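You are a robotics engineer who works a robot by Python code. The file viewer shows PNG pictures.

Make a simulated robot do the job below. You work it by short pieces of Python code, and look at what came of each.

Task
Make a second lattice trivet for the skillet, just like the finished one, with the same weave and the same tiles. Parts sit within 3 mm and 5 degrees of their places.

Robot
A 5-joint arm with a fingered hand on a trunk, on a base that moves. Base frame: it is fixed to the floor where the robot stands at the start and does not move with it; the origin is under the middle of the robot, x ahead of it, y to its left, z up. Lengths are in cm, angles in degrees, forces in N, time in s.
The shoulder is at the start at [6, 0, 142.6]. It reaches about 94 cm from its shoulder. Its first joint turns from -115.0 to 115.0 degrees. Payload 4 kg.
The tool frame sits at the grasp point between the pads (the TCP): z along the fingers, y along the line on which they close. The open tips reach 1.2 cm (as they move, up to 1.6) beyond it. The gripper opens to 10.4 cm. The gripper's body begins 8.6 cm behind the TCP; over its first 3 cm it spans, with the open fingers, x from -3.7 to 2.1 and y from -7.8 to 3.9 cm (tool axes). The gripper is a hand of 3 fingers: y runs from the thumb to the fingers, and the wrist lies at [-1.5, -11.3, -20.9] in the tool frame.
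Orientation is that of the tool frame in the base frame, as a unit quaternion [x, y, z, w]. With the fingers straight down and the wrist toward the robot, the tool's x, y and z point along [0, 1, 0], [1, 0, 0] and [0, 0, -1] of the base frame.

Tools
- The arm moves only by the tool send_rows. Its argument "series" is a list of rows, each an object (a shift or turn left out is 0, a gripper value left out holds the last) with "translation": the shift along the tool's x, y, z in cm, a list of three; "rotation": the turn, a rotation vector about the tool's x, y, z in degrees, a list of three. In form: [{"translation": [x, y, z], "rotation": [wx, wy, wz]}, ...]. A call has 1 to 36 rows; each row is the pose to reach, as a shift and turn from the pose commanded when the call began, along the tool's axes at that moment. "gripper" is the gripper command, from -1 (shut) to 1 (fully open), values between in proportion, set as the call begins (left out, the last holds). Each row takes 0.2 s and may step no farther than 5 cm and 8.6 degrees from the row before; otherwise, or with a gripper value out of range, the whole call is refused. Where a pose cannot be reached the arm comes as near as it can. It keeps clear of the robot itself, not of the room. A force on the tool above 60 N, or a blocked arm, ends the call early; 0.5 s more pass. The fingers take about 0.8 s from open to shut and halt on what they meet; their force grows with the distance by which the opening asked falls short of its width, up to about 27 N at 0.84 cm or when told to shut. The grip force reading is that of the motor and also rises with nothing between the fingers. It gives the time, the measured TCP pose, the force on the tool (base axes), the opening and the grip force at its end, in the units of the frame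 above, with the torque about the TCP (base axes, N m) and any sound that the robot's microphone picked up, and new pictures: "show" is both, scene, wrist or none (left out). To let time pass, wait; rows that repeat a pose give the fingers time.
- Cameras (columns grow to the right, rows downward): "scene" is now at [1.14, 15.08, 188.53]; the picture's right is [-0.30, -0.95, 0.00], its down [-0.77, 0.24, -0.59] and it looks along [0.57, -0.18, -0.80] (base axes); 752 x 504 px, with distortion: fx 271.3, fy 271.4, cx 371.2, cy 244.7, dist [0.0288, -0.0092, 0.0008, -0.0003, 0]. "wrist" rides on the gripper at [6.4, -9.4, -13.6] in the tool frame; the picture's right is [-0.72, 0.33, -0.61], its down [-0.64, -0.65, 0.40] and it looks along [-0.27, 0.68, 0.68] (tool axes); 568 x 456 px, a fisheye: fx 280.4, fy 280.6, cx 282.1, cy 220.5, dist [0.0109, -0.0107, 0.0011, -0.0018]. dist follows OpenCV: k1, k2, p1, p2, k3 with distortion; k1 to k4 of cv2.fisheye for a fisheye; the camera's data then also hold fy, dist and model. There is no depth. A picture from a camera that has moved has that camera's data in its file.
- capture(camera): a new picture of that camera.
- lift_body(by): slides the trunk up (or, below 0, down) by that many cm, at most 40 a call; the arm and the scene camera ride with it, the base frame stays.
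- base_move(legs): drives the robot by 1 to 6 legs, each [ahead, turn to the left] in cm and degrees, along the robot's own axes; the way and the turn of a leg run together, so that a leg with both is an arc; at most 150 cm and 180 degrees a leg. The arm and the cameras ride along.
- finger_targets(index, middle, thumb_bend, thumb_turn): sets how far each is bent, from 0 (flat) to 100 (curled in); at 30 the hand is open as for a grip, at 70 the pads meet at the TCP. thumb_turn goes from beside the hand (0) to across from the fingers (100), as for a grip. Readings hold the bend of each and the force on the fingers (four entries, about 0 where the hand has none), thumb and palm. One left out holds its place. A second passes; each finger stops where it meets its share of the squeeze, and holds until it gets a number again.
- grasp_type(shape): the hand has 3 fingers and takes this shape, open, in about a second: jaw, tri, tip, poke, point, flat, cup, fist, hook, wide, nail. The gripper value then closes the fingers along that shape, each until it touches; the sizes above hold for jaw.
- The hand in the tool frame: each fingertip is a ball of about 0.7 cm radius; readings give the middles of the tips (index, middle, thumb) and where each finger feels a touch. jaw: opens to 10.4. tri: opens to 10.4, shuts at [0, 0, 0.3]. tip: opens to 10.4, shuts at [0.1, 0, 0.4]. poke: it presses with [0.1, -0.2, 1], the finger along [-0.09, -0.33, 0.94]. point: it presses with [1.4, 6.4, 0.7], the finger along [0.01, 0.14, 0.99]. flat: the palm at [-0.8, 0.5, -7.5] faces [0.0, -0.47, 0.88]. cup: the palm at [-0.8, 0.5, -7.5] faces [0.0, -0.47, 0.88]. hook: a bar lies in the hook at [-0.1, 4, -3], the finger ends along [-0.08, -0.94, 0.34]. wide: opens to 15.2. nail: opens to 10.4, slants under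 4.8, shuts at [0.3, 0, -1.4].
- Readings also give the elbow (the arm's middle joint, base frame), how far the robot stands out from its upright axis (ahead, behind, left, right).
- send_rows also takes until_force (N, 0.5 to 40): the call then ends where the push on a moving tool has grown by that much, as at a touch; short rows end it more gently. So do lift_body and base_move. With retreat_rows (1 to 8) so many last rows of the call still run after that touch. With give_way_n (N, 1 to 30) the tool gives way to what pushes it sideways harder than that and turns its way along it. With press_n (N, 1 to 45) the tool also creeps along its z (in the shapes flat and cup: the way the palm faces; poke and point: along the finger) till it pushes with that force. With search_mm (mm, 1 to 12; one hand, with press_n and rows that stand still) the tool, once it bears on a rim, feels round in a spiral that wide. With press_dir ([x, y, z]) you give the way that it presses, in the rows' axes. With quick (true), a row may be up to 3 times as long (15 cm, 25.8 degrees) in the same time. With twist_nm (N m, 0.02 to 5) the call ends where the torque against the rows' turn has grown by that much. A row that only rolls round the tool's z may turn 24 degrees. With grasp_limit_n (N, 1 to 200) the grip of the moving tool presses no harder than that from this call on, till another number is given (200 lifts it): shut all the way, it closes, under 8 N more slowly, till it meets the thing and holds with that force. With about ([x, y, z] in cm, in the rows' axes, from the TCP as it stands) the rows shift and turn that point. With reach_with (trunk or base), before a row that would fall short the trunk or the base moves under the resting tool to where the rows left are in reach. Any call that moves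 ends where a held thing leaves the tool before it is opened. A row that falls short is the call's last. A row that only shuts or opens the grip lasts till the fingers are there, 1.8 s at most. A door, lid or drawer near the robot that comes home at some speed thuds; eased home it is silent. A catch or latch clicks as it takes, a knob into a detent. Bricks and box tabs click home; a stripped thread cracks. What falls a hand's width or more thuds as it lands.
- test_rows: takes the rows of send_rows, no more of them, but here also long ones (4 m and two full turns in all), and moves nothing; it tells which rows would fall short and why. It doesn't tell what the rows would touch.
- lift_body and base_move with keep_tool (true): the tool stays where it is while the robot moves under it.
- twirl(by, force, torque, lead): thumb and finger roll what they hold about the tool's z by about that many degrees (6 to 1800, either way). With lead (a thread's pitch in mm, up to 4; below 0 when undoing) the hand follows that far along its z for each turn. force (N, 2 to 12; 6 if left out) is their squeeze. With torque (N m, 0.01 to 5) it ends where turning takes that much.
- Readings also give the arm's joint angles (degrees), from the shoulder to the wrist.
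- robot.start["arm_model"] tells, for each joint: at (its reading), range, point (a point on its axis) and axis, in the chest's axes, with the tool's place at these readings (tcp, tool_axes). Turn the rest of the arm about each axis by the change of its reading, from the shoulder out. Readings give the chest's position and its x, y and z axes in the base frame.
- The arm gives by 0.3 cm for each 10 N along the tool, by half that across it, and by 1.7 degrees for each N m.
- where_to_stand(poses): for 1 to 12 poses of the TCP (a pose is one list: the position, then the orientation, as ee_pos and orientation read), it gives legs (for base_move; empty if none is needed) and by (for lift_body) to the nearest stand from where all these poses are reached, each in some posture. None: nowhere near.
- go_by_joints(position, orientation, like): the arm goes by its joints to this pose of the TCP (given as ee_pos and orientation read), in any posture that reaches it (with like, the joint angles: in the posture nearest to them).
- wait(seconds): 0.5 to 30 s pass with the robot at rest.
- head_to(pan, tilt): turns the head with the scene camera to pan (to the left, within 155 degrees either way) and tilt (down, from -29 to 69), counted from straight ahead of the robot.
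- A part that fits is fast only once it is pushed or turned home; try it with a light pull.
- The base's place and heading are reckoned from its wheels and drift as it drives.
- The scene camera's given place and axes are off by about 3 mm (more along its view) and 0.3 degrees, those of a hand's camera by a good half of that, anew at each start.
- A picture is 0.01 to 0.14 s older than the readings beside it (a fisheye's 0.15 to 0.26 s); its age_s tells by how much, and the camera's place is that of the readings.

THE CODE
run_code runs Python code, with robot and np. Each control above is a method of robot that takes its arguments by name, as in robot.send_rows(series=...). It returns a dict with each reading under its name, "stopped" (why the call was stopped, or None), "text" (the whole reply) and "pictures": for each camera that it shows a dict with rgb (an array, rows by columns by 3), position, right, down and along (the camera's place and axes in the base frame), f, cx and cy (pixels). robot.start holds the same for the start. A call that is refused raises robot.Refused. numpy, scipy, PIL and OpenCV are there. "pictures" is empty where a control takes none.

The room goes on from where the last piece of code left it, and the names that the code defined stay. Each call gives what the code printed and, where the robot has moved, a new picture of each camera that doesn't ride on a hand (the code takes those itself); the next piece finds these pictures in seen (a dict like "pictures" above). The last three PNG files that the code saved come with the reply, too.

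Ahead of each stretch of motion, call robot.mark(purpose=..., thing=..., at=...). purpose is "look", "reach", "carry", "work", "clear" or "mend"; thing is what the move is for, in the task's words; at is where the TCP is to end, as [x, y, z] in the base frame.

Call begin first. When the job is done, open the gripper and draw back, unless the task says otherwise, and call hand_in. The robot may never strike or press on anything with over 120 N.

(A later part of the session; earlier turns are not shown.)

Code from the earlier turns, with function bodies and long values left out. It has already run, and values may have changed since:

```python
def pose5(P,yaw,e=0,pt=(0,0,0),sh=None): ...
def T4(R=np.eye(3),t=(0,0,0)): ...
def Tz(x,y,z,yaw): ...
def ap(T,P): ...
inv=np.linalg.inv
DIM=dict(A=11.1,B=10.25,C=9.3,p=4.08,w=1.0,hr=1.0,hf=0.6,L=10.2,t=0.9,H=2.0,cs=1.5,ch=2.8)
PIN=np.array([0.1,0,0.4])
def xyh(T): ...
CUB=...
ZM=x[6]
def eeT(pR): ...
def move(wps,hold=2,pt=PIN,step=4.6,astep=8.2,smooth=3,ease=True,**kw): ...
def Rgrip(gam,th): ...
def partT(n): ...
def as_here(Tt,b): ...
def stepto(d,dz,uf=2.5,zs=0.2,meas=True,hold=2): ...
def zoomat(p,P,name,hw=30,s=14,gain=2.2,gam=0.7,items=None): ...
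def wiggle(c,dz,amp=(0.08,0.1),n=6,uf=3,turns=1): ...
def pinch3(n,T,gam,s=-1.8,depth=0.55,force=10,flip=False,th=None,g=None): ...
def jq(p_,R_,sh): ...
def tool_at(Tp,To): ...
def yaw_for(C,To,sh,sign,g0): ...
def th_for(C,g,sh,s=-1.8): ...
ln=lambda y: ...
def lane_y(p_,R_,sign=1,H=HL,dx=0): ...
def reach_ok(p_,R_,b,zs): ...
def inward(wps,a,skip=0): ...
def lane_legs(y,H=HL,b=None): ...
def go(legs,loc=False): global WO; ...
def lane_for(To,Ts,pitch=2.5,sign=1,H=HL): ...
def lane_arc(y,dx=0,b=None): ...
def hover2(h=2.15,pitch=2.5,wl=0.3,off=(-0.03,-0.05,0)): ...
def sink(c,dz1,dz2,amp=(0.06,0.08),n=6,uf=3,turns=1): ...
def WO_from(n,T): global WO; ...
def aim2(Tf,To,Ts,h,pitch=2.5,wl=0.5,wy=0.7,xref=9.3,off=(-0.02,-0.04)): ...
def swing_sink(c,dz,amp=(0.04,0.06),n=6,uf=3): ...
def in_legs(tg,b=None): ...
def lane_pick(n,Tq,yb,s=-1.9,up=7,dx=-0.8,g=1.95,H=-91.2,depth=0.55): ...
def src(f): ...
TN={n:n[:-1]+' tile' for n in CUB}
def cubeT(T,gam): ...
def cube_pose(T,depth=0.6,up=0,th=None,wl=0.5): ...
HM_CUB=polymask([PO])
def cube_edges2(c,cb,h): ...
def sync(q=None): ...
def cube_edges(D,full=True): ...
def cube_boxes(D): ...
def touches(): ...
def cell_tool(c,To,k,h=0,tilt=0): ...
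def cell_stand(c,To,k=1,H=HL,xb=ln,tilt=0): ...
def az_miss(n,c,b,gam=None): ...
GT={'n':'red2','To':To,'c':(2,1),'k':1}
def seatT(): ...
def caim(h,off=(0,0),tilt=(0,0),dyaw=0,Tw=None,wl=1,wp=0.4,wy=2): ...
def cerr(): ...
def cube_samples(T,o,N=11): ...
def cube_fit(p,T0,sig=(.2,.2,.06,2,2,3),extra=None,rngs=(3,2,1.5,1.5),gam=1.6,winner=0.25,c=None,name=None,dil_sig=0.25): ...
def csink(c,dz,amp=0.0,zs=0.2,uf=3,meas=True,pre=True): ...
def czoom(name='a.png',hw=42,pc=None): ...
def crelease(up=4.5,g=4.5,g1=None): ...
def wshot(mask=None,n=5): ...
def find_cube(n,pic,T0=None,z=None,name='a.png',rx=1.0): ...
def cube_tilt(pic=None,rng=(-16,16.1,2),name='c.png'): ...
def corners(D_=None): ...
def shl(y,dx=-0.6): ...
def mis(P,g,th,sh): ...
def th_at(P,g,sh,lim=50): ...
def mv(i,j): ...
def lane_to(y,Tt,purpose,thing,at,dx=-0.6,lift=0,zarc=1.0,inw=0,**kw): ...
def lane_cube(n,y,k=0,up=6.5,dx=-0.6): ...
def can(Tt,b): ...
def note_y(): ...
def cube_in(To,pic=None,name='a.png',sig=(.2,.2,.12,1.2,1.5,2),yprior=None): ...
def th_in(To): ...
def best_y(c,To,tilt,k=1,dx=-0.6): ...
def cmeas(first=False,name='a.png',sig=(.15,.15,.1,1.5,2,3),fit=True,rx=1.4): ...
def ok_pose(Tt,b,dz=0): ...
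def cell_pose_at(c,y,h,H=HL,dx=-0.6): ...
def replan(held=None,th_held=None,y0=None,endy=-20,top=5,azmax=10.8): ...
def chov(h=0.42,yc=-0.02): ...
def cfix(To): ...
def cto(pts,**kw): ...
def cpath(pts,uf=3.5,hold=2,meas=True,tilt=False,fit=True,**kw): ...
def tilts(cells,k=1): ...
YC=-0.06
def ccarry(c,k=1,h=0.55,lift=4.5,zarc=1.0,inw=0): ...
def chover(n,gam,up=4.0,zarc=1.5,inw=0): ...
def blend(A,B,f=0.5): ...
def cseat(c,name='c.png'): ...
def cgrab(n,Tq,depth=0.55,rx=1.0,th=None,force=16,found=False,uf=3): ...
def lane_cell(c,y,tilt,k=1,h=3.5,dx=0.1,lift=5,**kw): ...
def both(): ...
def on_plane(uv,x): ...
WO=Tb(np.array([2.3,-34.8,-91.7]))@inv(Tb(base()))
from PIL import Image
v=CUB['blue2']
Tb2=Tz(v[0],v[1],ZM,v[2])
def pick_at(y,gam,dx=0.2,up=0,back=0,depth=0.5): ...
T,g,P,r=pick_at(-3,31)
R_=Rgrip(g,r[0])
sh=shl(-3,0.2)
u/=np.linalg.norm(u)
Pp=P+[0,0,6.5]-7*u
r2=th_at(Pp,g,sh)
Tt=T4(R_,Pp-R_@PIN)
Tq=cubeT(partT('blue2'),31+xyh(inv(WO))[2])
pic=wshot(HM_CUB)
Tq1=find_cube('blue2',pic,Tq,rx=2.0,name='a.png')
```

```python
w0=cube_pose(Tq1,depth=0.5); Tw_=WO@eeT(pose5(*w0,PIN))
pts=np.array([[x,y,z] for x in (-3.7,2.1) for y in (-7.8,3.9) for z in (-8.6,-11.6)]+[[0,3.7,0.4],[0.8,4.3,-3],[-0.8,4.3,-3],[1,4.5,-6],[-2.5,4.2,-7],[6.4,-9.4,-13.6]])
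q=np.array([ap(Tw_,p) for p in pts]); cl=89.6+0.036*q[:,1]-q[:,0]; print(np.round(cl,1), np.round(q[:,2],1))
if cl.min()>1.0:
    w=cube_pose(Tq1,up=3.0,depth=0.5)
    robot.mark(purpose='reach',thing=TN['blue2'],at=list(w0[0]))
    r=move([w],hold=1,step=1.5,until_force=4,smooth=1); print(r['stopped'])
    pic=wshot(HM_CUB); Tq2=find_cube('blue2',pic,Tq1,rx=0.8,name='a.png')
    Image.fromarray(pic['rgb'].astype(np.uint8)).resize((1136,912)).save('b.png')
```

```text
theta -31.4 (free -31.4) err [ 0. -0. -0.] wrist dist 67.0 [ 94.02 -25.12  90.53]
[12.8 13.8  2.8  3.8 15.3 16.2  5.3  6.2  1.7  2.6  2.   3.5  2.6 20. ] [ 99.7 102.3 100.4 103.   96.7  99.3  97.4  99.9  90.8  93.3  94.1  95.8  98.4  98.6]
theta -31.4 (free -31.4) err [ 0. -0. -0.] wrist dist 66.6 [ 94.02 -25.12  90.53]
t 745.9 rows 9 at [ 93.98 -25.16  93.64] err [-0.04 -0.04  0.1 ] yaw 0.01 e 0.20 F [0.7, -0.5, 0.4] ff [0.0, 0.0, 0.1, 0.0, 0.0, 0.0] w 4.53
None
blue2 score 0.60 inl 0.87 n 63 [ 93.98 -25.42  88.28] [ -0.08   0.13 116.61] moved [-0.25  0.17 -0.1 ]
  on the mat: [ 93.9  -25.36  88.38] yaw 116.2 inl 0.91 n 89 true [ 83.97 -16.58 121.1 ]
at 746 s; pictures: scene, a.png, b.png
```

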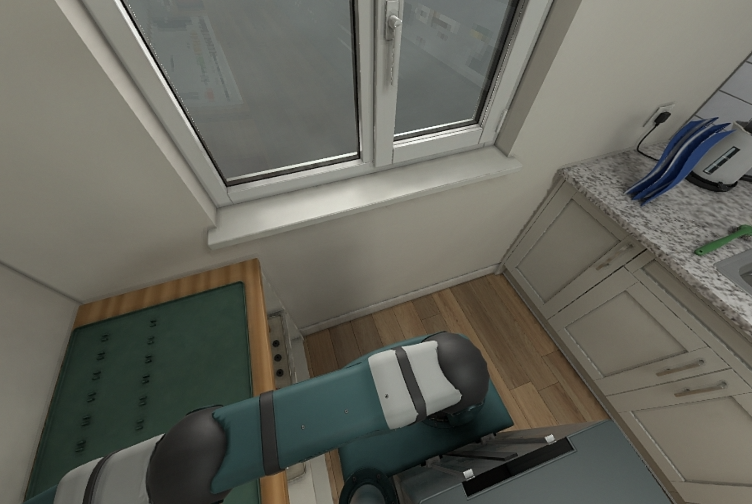

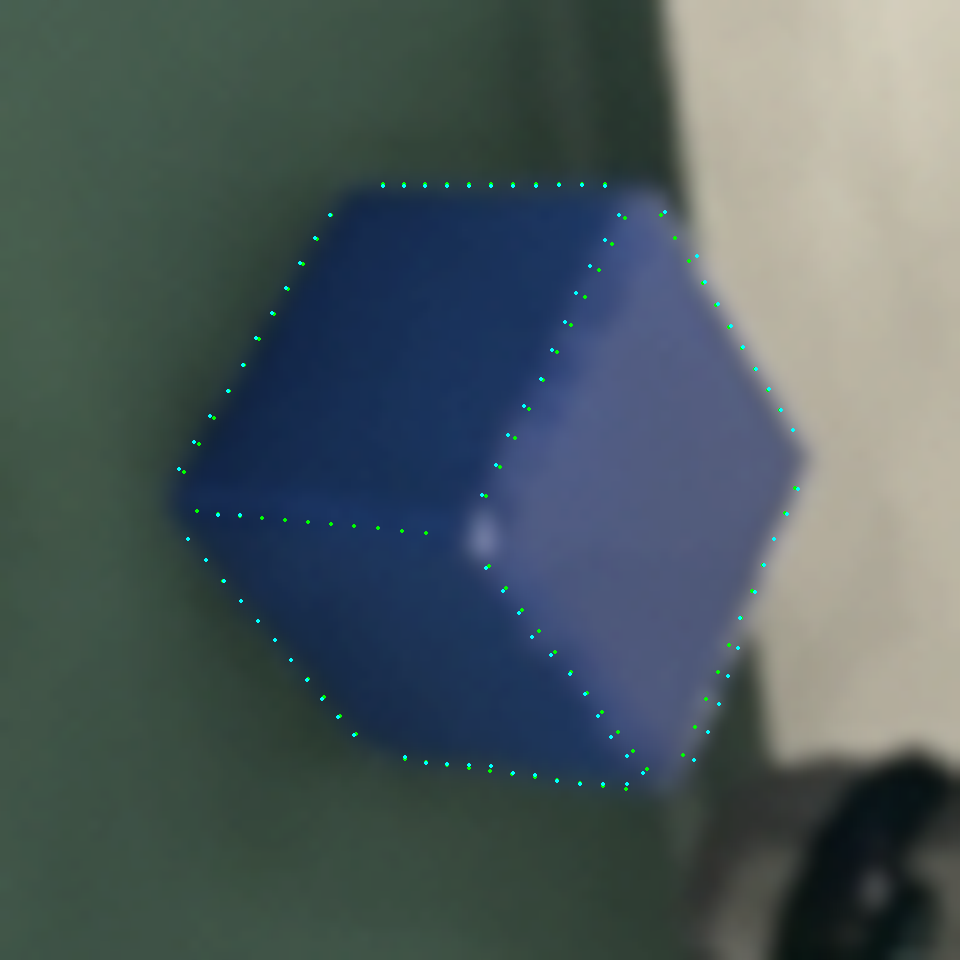

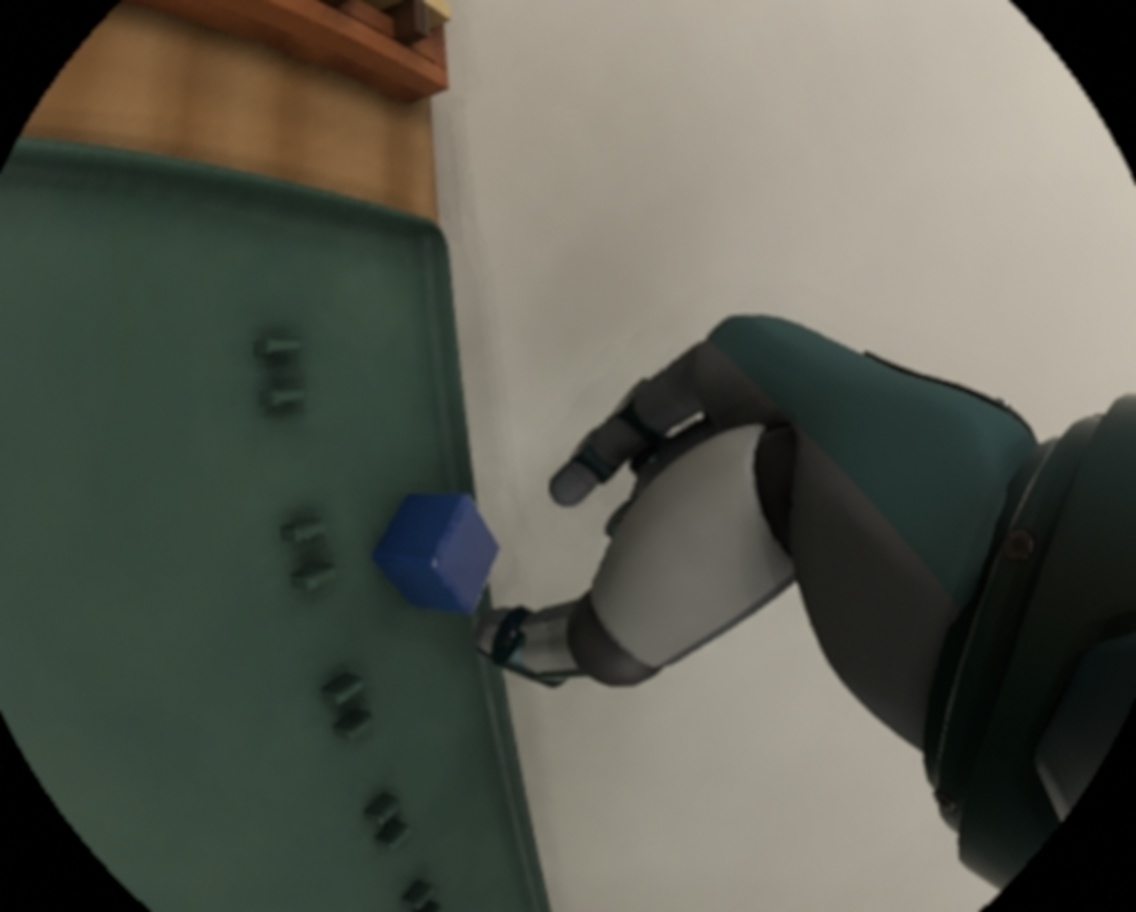

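```python
To=cgrab('blue2',Tq2,depth=0.47,found=True,uf=4)
for tl in (-7,-5.5,-4): best_y((1,1),To,tl,dx=0.1)
```

```text
theta -32.0 (free -32.0) err [-0.  0. -0.] wrist dist 66.8 [ 93.9  -25.36  90.56]
t 747.9 rows 7 at [ 93.86 -25.35  90.44] err [-0.04  0.01 -0.13] yaw -0.42 e -0.30 F [-0.5, -0.4, 0.1] ff [0.1, 0.0, 0.1, 0.0, 0.0, 0.0] w 4.53
straddle [-0.18  0.05  2.1 ] inl 0.94
grip 2.47 [14.3, 0.0, 0.0, 0.1, 14.6, 0.0] [[0.14, 1.55, 0.3], None, [0.04, -1.53, 0.34]]
in hand: inl 0.85 n 66 dil 0.28 pinch in tile [-0.11 -0.07  2.09] angles [ -0.48   0.45 115.48] ys [-0.05]
(1, 1) tilt -7 y 53.4 [ 40. 123. -27. -31. -35.  39.]
(1, 1) tilt -5.5 y 55.0 [ 40. 122. -27. -32. -37.  40.]
(1, 1) tilt -4 y 56.5 [ 41. 121. -28. -34. -39.  40.]
at 750 s; pictures: scene, b.png
```

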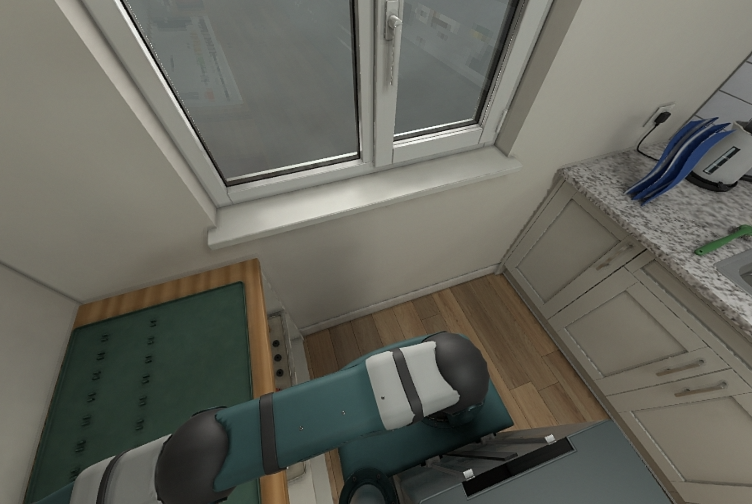

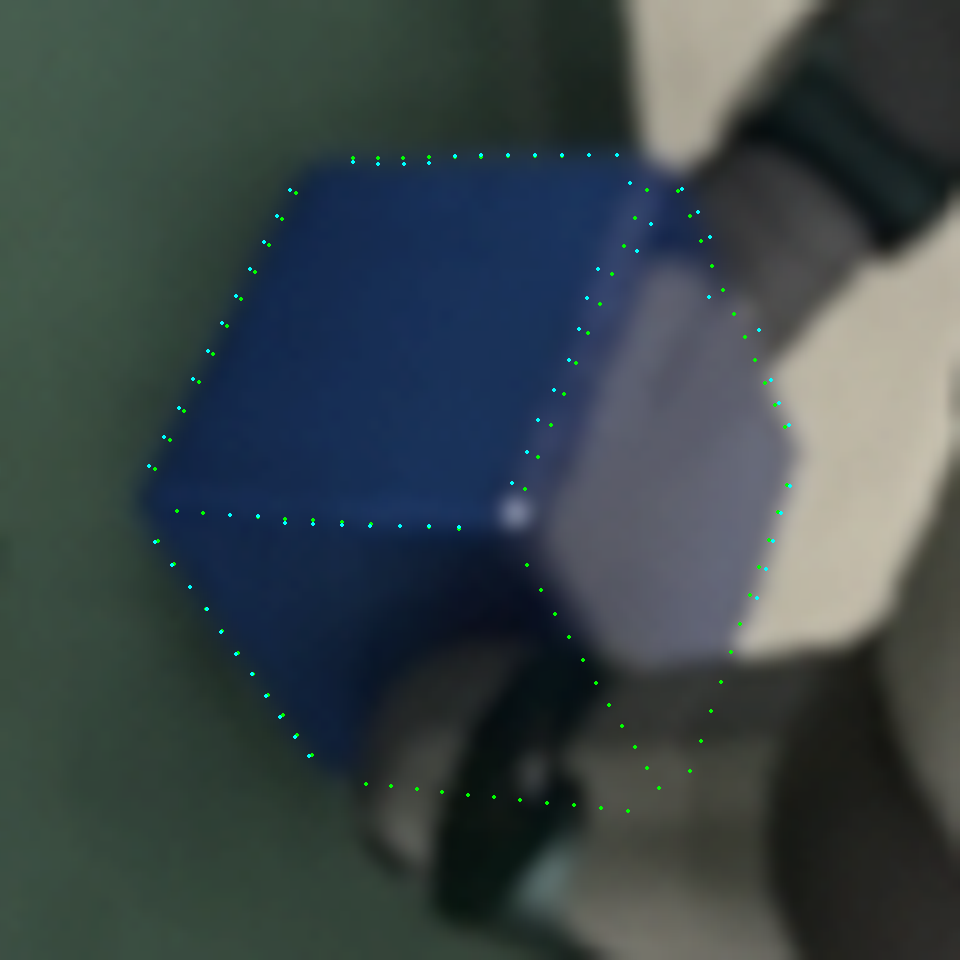

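```python
lane_cell((1,1),54.7,-5.8)
corners()
```

```text
arc [-58.34   5.75] [  4.7   54.7  -88.88]
t 753.1 rows 15 at [ 51.94 -48.97  96.83] err [ 0.01 -0.09  0.15] yaw 0.09 e -0.11 F [0.0, 0.4, 0.1] ff [14.5, 0.0, 0.0, 0.0, 14.6, 0.1] w 2.47
legs [[-58.3, 5.8]] stopped None plan [  4.7   54.7  -88.88] odo [  4.42  55.98 -88.94]
loc score 0.46 inl 0.77 base true [  3.97  55.13 -88.43]
in hand: inl 0.86 n 64 dil 0.18 pinch in tile [-0.14 -0.09  2.16] angles [-1.29 -6.91 82.23] ys [-0.05 -0.09]
frame: score 0.72 inl 0.72 n 952 odo [64.41 11.72 89.21] [ 0.26  0.19 -7.38]
tile vs cell: bottom x 0.46 y 0.13 above slats 3.41 | tilt x -1.5 y -6.7 yaw -0.4
base true [  4.43  55.23 -88.72] frame z 89.21
bottom corners [[1.99, 1.65, 3.55], [1.96, -1.41, 3.62], [-1.08, -1.39, 3.27], [-1.05, 1.66, 3.19]] pinch [0.07 0.1  7.5 ]
at 757 s; pictures: scene, a.png
```

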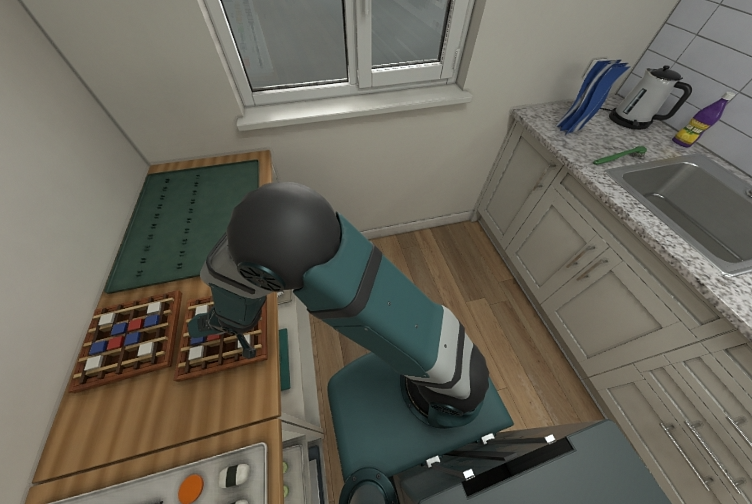

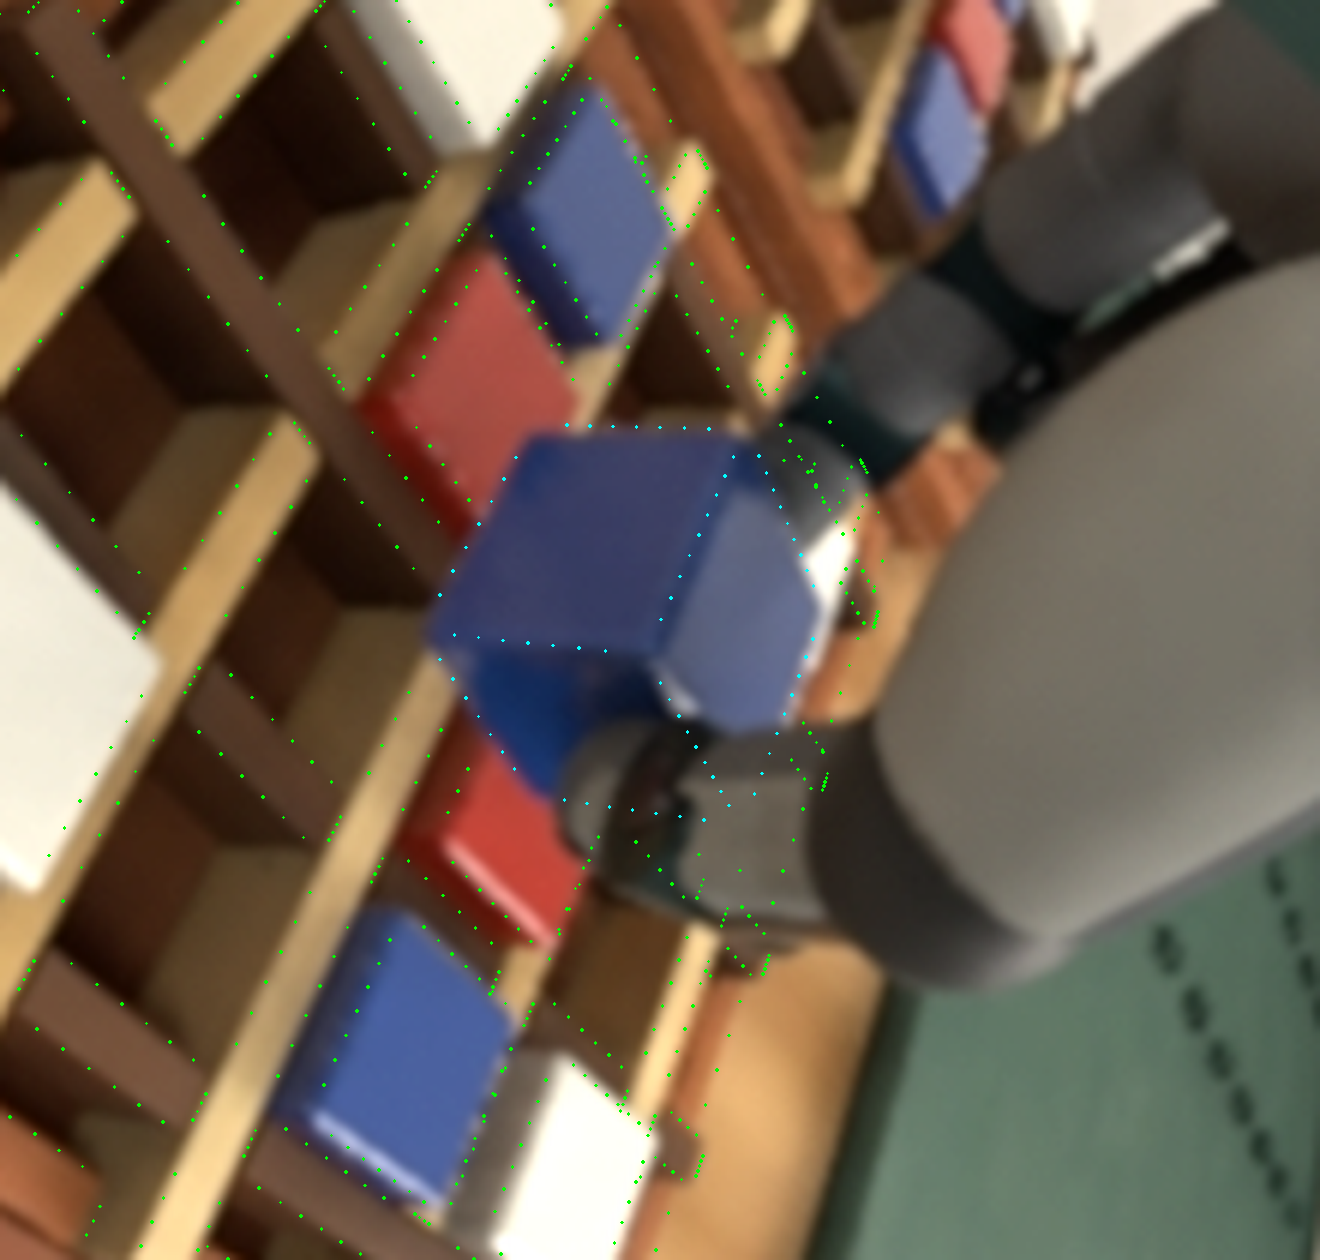

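```python
cfix(blend(GT['To0'],GT['To'],0.4))
chov(h=0.58,yc=YC); both()
```

```text
tile vs cell: bottom x 0.41 y 0.15 above slats 3.44 | tilt x -0.6 y -5.9 yaw -0.2
bottom corners [[1.94, 1.68, 3.59], [1.92, -1.38, 3.61], [-1.12, -1.37, 3.3], [-1.11, 1.69, 3.27]] pinch [0.07 0.1  7.5 ]
aim: tilt x -0.0 y -6.0 yaw 0.0, wrist dist 40.5
t 758.7 rows 6 at [62.58 13.81 93.97] err [-0.21  0.11  0.11] yaw -0.23 e 0.10 F [0.1, 0.3, -0.7] ff [14.6, 0.1, 0.1, 0.1, 14.5, 0.0] w 2.47
in hand: inl 0.72 n 65 dil 0.40 pinch in tile [-0.12 -0.11  2.13] angles [-0.72 -4.3  81.13] ys [-0.05 -0.09 -0.11]
frame: score 0.72 inl 0.71 n 842 odo [64.24 11.86 89.1 ] [ 0.19  0.24 -7.4 ]
tile vs cell: bottom x -0.13 y 0.01 above slats 0.59 | tilt x -1.0 y -4.1 yaw -1.5
bottom corners [[1.43, 1.5, 0.68], [1.35, -1.56, 0.73], [-1.7, -1.48, 0.51], [-1.62, 1.58, 0.46]] pinch [-0.41 -0.05  4.67]
by To0 [-0.1   0.04  0.64] [ 0.62 -5.64 -0.14]
by To1 [-0.02 -0.    0.58] [-0.92 -6.88 -0.49]
in hand: inl 0.79 n 68 dil 0.40 pinch in tile [-0.13 -0.1   2.14] angles [-1.22 -3.73 80.75] ys [-0.05 -0.09 -0.11]
at 759 s; pictures: scene, a.png, c.png, b.png
```

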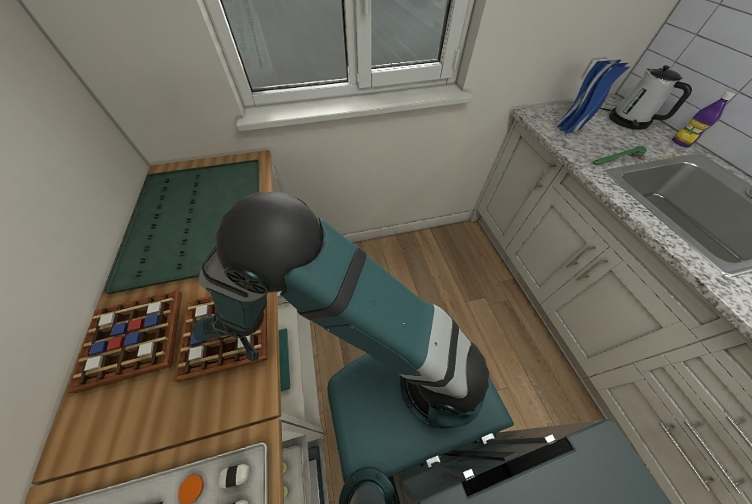

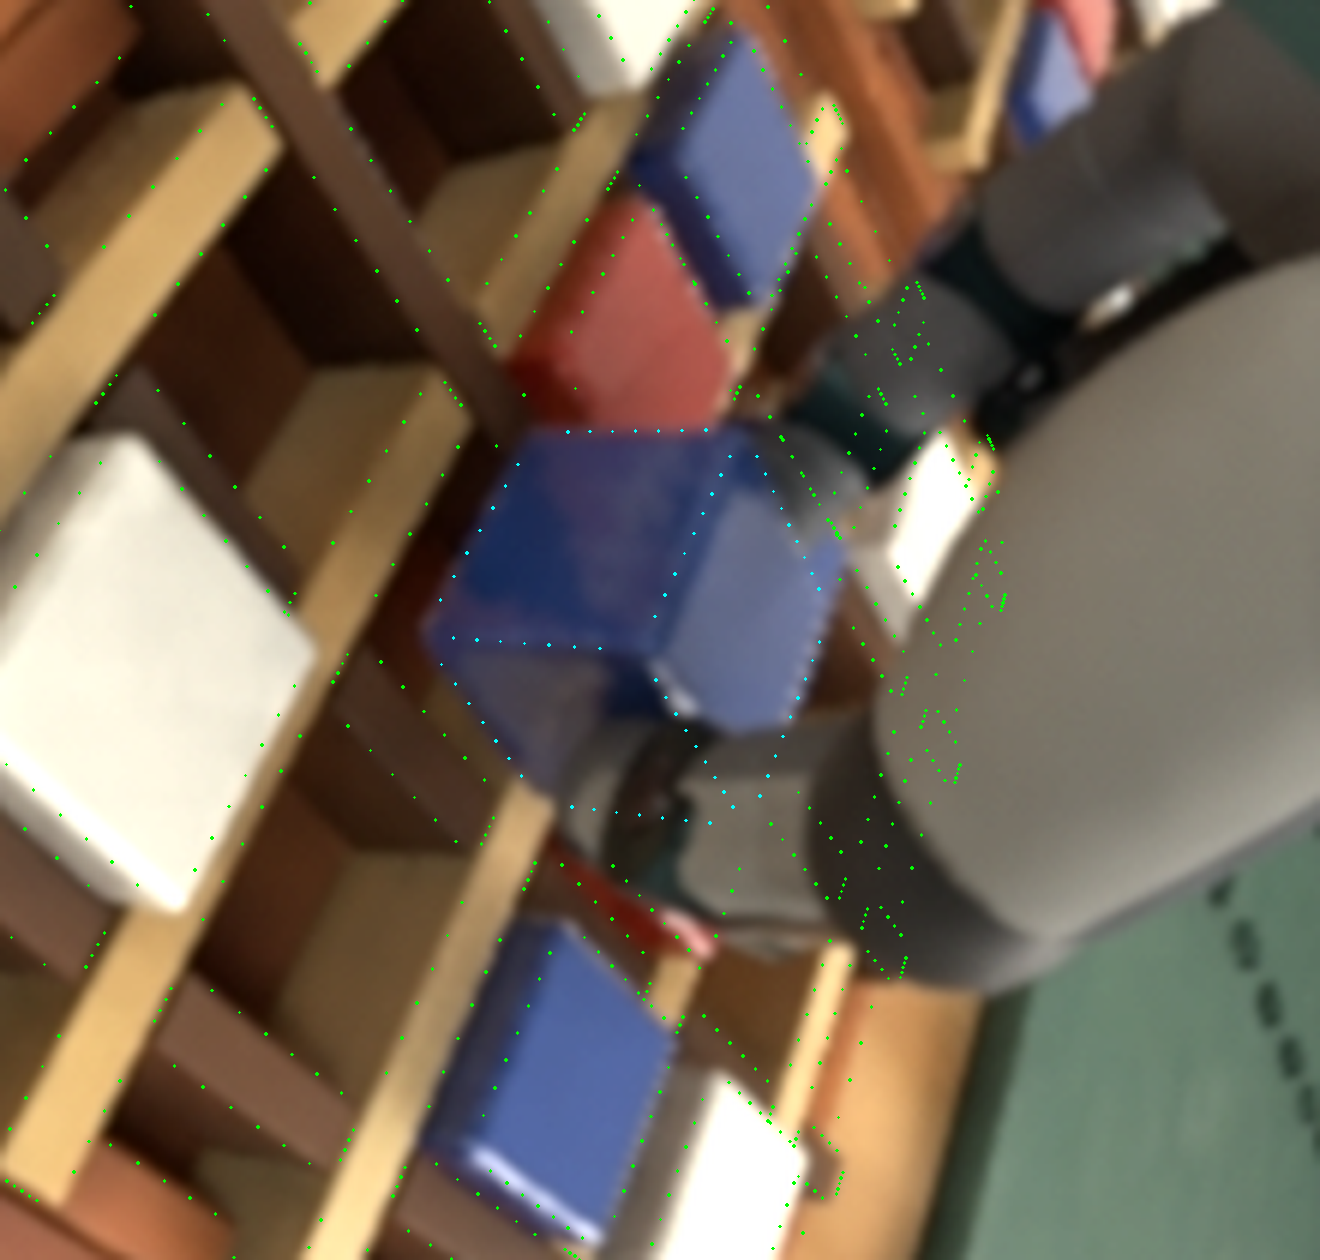

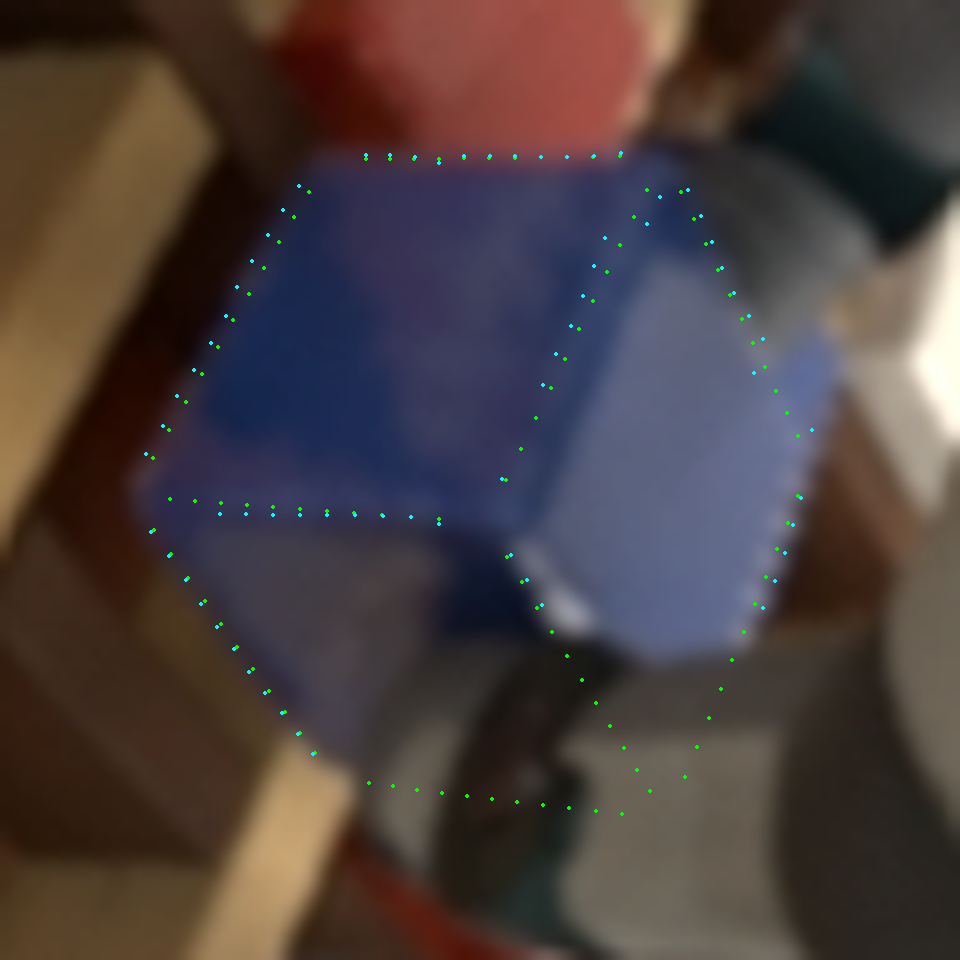

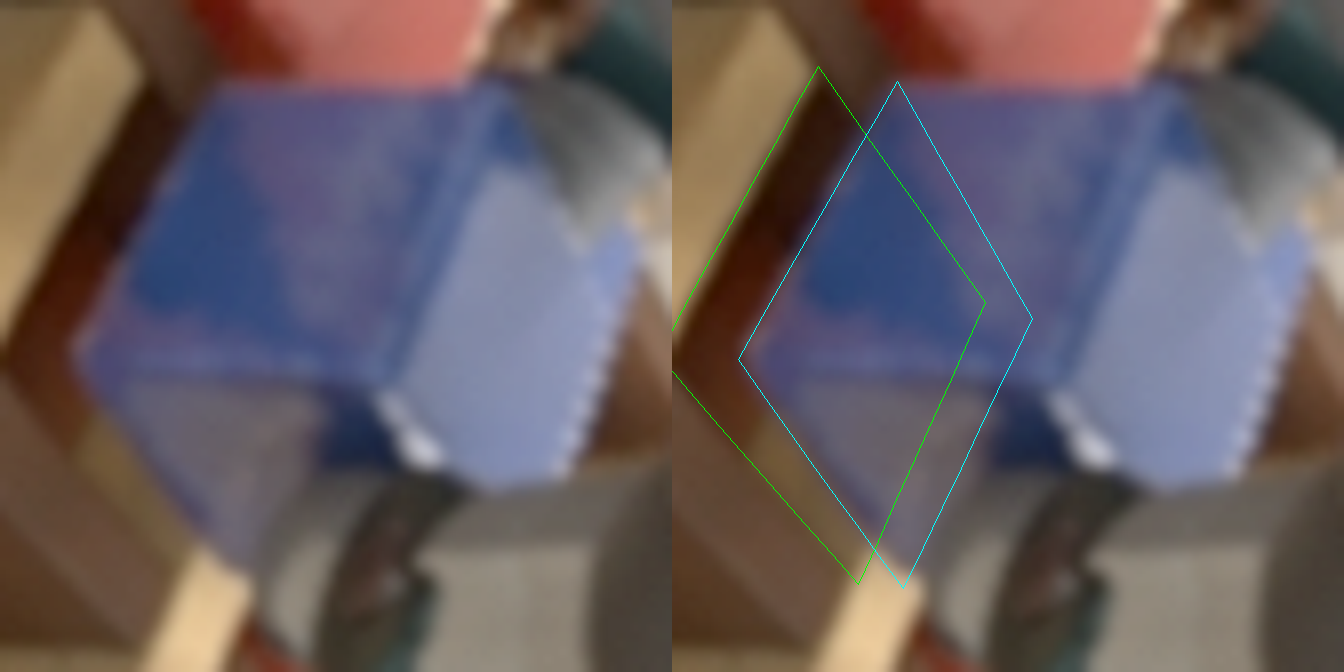

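```python
cfix(blend(GT['To0'],GT['To1'],0.3))
cto([(0.08,-0.05,0.36),(0.08,-0.06,0.17)],fit=False,uf=3); czoom()
```

```text
tile vs cell: bottom x -0.07 y 0.03 above slats 0.63 | tilt x 0.2 y -6.0 yaw -0.2
bottom corners [[1.45, 1.55, 0.79], [1.44, -1.51, 0.78], [-1.6, -1.49, 0.46], [-1.59, 1.57, 0.47]] pinch [-0.41 -0.05  4.67]
t 759.7 moved [ 0.02  0.26 -0.34] z 93.45 F [-0.22, 0.0, -0.58] ff [14.5, 0.0, 0.0, 0.1, 14.5, 0.1] w 2.47
frame: score 0.71 inl 0.71 n 836 odo [64.25 11.82 89.27] [ 0.06  0.18 -7.43]
tile vs cell: bottom x 0.27 y -0.01 above slats 0.14 | tilt x 0.1 y -6.1 yaw -0.1
moved in cell axes [ 0.34 -0.04 -0.48] asked [ 0.15 -0.09 -0.46]
bottom corners [[1.79, 1.52, 0.31], [1.79, -1.54, 0.3], [-1.25, -1.53, -0.02], [-1.25, 1.53, -0.02]] pinch [-0.07 -0.09  4.19]
at 760 s; pictures: scene, a.png
```

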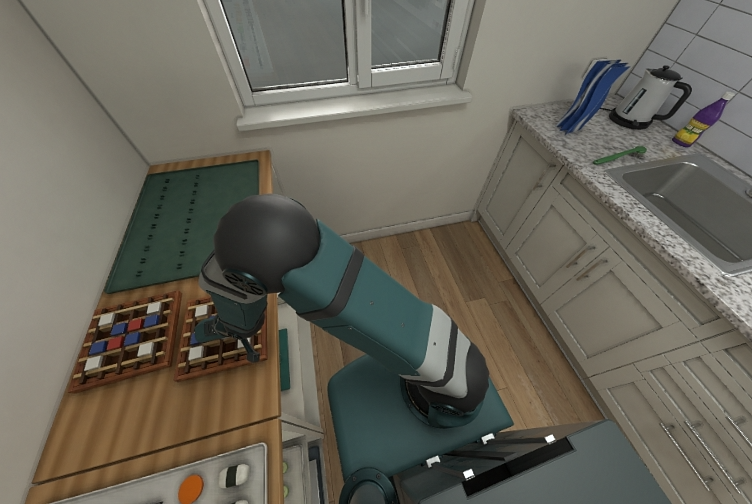

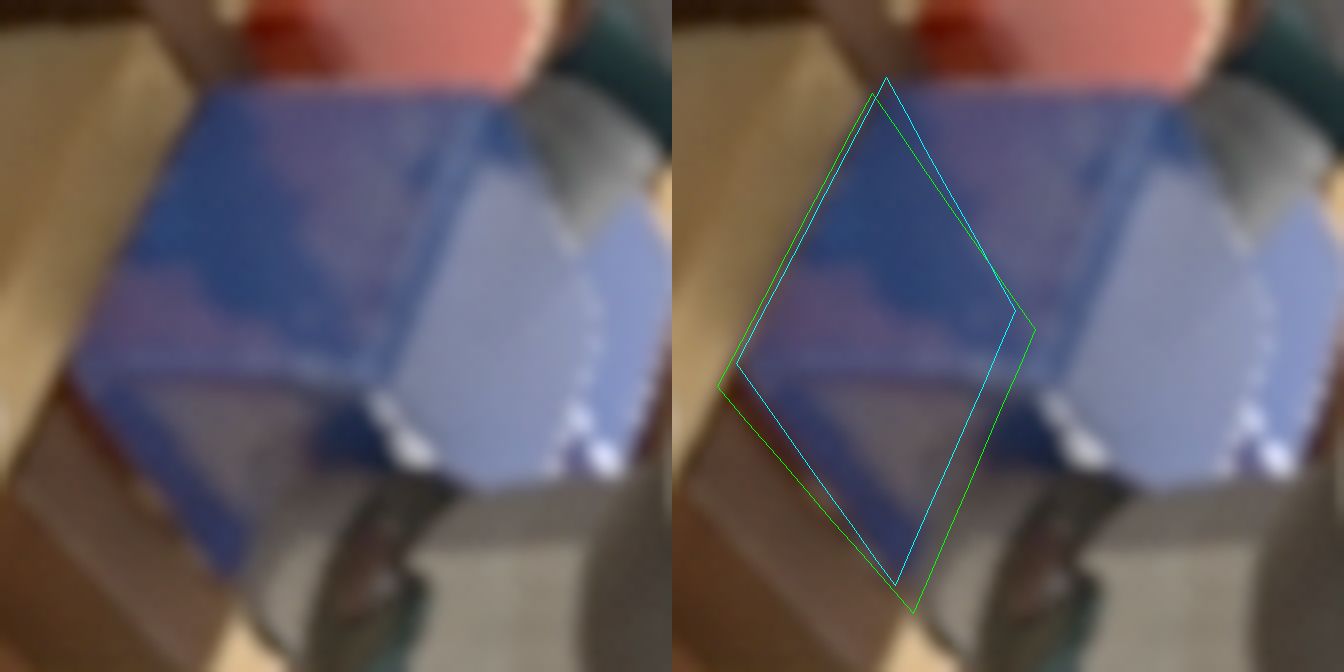

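```python
cto([(0.13,-0.03,0.10),(0.0,-0.04,0.03),(-0.03,-0.05,-0.03)],fit=False,uf=3); czoom()
```

```text
t 760.9 moved [ 0.05 -0.28 -0.32] z 93.15 F [0.04, -0.04, -0.93] ff [14.5, 0.0, 0.0, 0.0, 14.4, 0.0] w 2.47
frame: score 0.71 inl 0.70 n 833 odo [64.31 11.85 89.27] [ 0.08  0.12 -7.39]
tile vs cell: bottom x 0.00 y -0.10 above slats -0.12 | tilt x 0.1 y -6.1 yaw -0.2
moved in cell axes [-0.27 -0.1  -0.26] asked [-0.3  -0.04 -0.17]
bottom corners [[1.53, 1.42, 0.05], [1.52, -1.64, 0.04], [-1.52, -1.63, -0.29], [-1.52, 1.43, -0.28]] pinch [-0.34 -0.18  3.93]
at 761 s; pictures: scene, a.png
```

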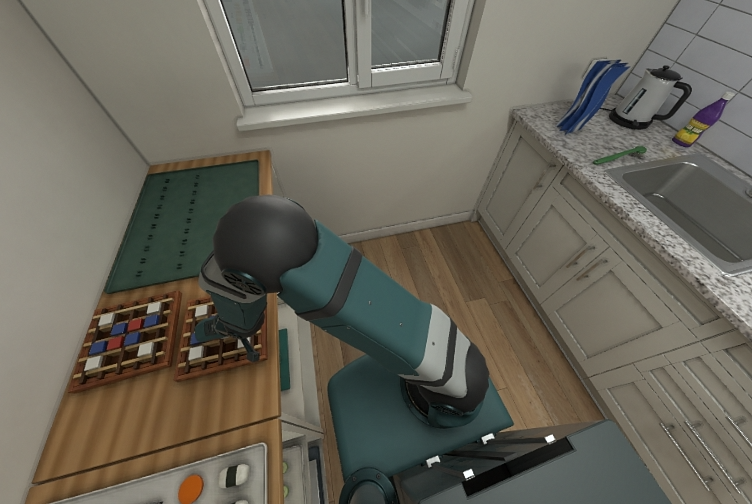

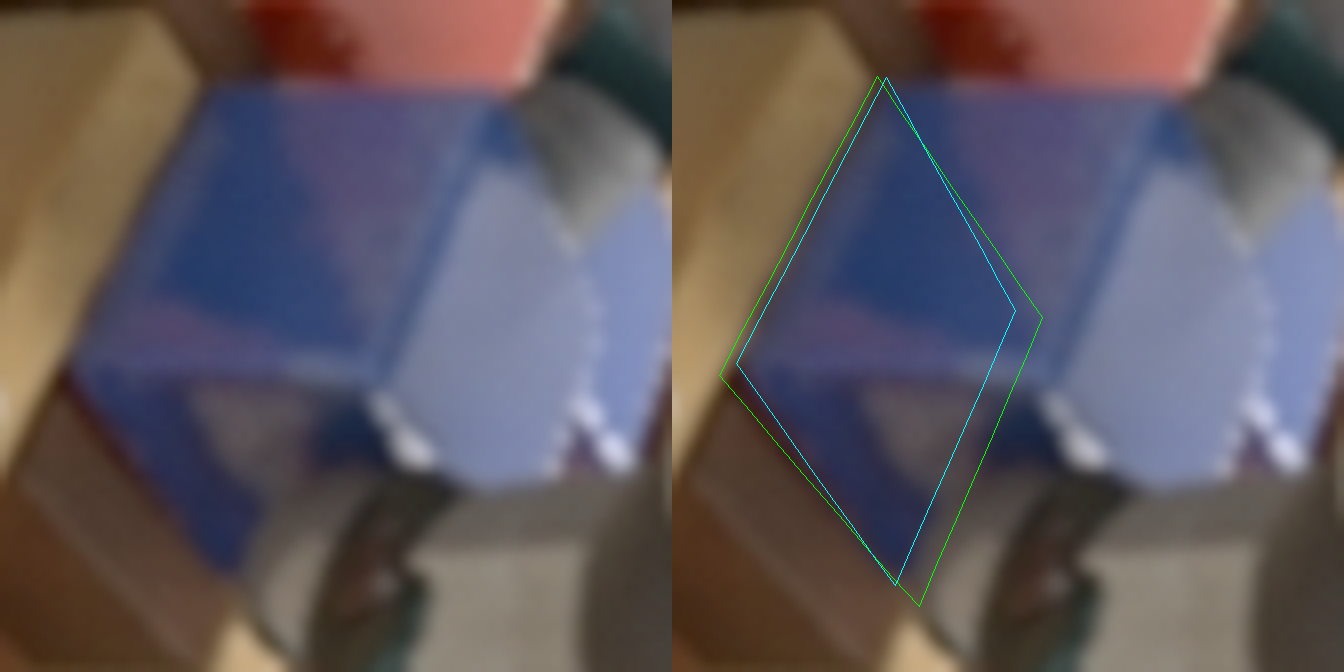

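```python
cto([(-0.03,-0.08,-0.24),(-0.03,-0.07,-0.38),(-0.01,-0.07,-0.5)],fit=False,uf=3); czoom()
```

```text
t 762.1 moved [ 0.03 -0.29 -0.35] z 92.85 F [-0.87, -0.36, 0.04] ff [14.3, 0.0, 0.1, 0.0, 15.1, 0.0] w 2.47
frame: score 0.70 inl 0.68 n 834 odo [64.24 11.8  89.21] [ 0.16  0.18 -7.52]
tile vs cell: bottom x -0.05 y -0.24 above slats -0.44 | tilt x 0.1 y -6.0 yaw -0.1
moved in cell axes [-0.05 -0.13 -0.32] asked [-0.01  0.03 -0.38]
bottom corners [[1.48, 1.29, -0.27], [1.47, -1.77, -0.28], [-1.57, -1.77, -0.6], [-1.57, 1.29, -0.59]] pinch [-0.39 -0.32  3.61]
at 762 s; pictures: scene, a.png
```

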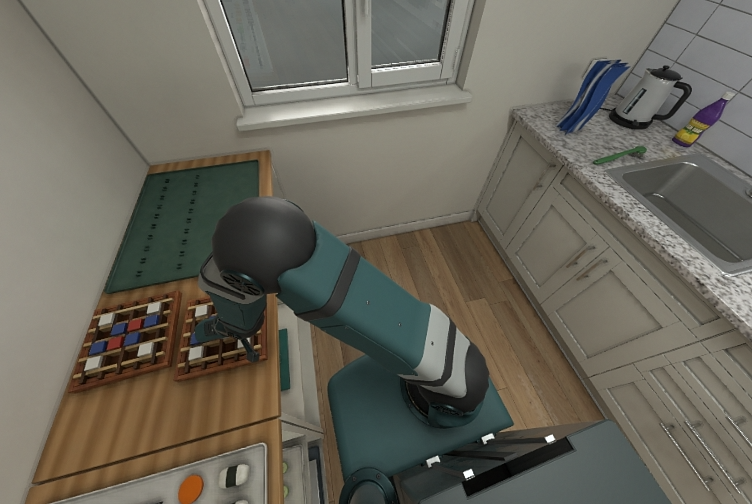

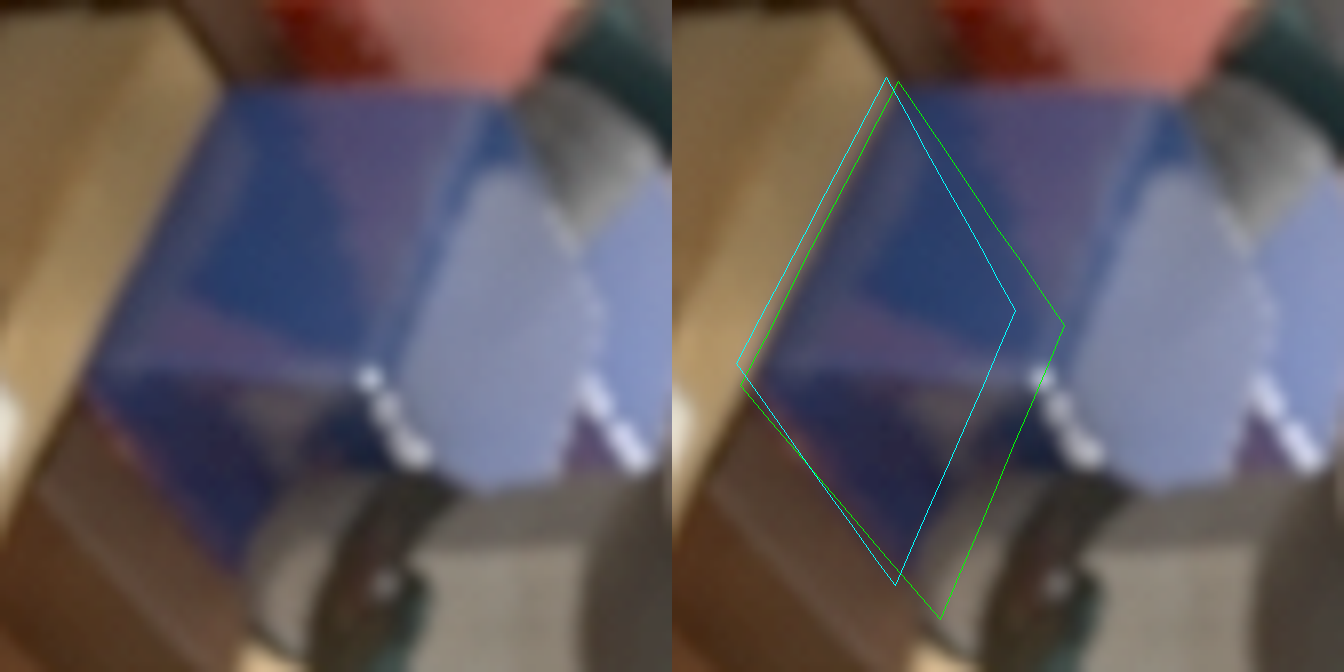

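```python
pic=crelease(g1=3.7)
```

```text
base true [  4.51  55.03 -88.58] frame z 89.21
t 763.2 None w 3.69 gf 0.1 ff [0.1, 0.1, 0.0, 0.0, 0.0, 0.0] tips [[0.12, 2.6, 0.44], [-0.84, -0.45, -4.93], [0.0, -2.72, 0.28]] F [-0.57, -0.08, -0.12]
t 764.4 rows 4 at [62.84 14.03 97.25] err [ 0.05  0.41 -0.08] yaw 0.16 e 0.05 F [0.4, 0.7, 0.6] ff [0.1, 0.0, 0.0, 0.1, 0.0, 0.1] w 4.35
frame: score 0.74 inl 0.73 n 1122 odo [64.25 11.92 89.34] [ 0.28  0.14 -7.51]
base true [  4.52  54.92 -88.59] frame z 89.34
tile (2, 1) offset [-0.02 -0.01  0.08] angles [-0.51 -1.06 -0.07] score 0.79 inl 0.79 n 28
tile (3, 3) offset [-0.01 -0.    0.05] angles [-0.42 -0.59  0.2 ] score 0.91 inl 1.00 n 24
tile (2, 2) offset [-0.01 -0.    0.1 ] angles [-0.66 -0.63  0.13] score 0.82 inl 0.86 n 28
tile (3, 0) offset [-0.01 -0.01  0.06] angles [-0.12 -0.92  0.29] score 0.94 inl 0.89 n 28
tile (3, 1) offset [-0.01 -0.01  0.1 ] angles [ 0.21 -0.67 -0.15] score 0.76 inl 0.88 n 25
tile (0, 2) offset [-0.03 -0.    0.03] angles [ 0.23 -0.67 -0.07] score 0.77 inl 0.89 n 28
tile (1, 2) offset [0.  0.  0.1] angles [ 0.01 -0.36  0.02] score 0.87 inl 1.00 n 21
tile (0, 3) offset [-0.02 -0.    0.12] angles [ 0.06 -0.35  0.09] score 0.94 inl 1.00 n 28
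tile (0, 0) offset [-0.04 -0.01  0.11] angles [-0.18 -0.7   0.46] score 0.95 inl 0.96 n 28
tile (1, 1) offset [-0.03 -0.01  0.2 ] angles [-0.46 -0.69  0.04] score 0.82 inl 0.81 n 27
at 764 s; pictures: scene, c.png
```

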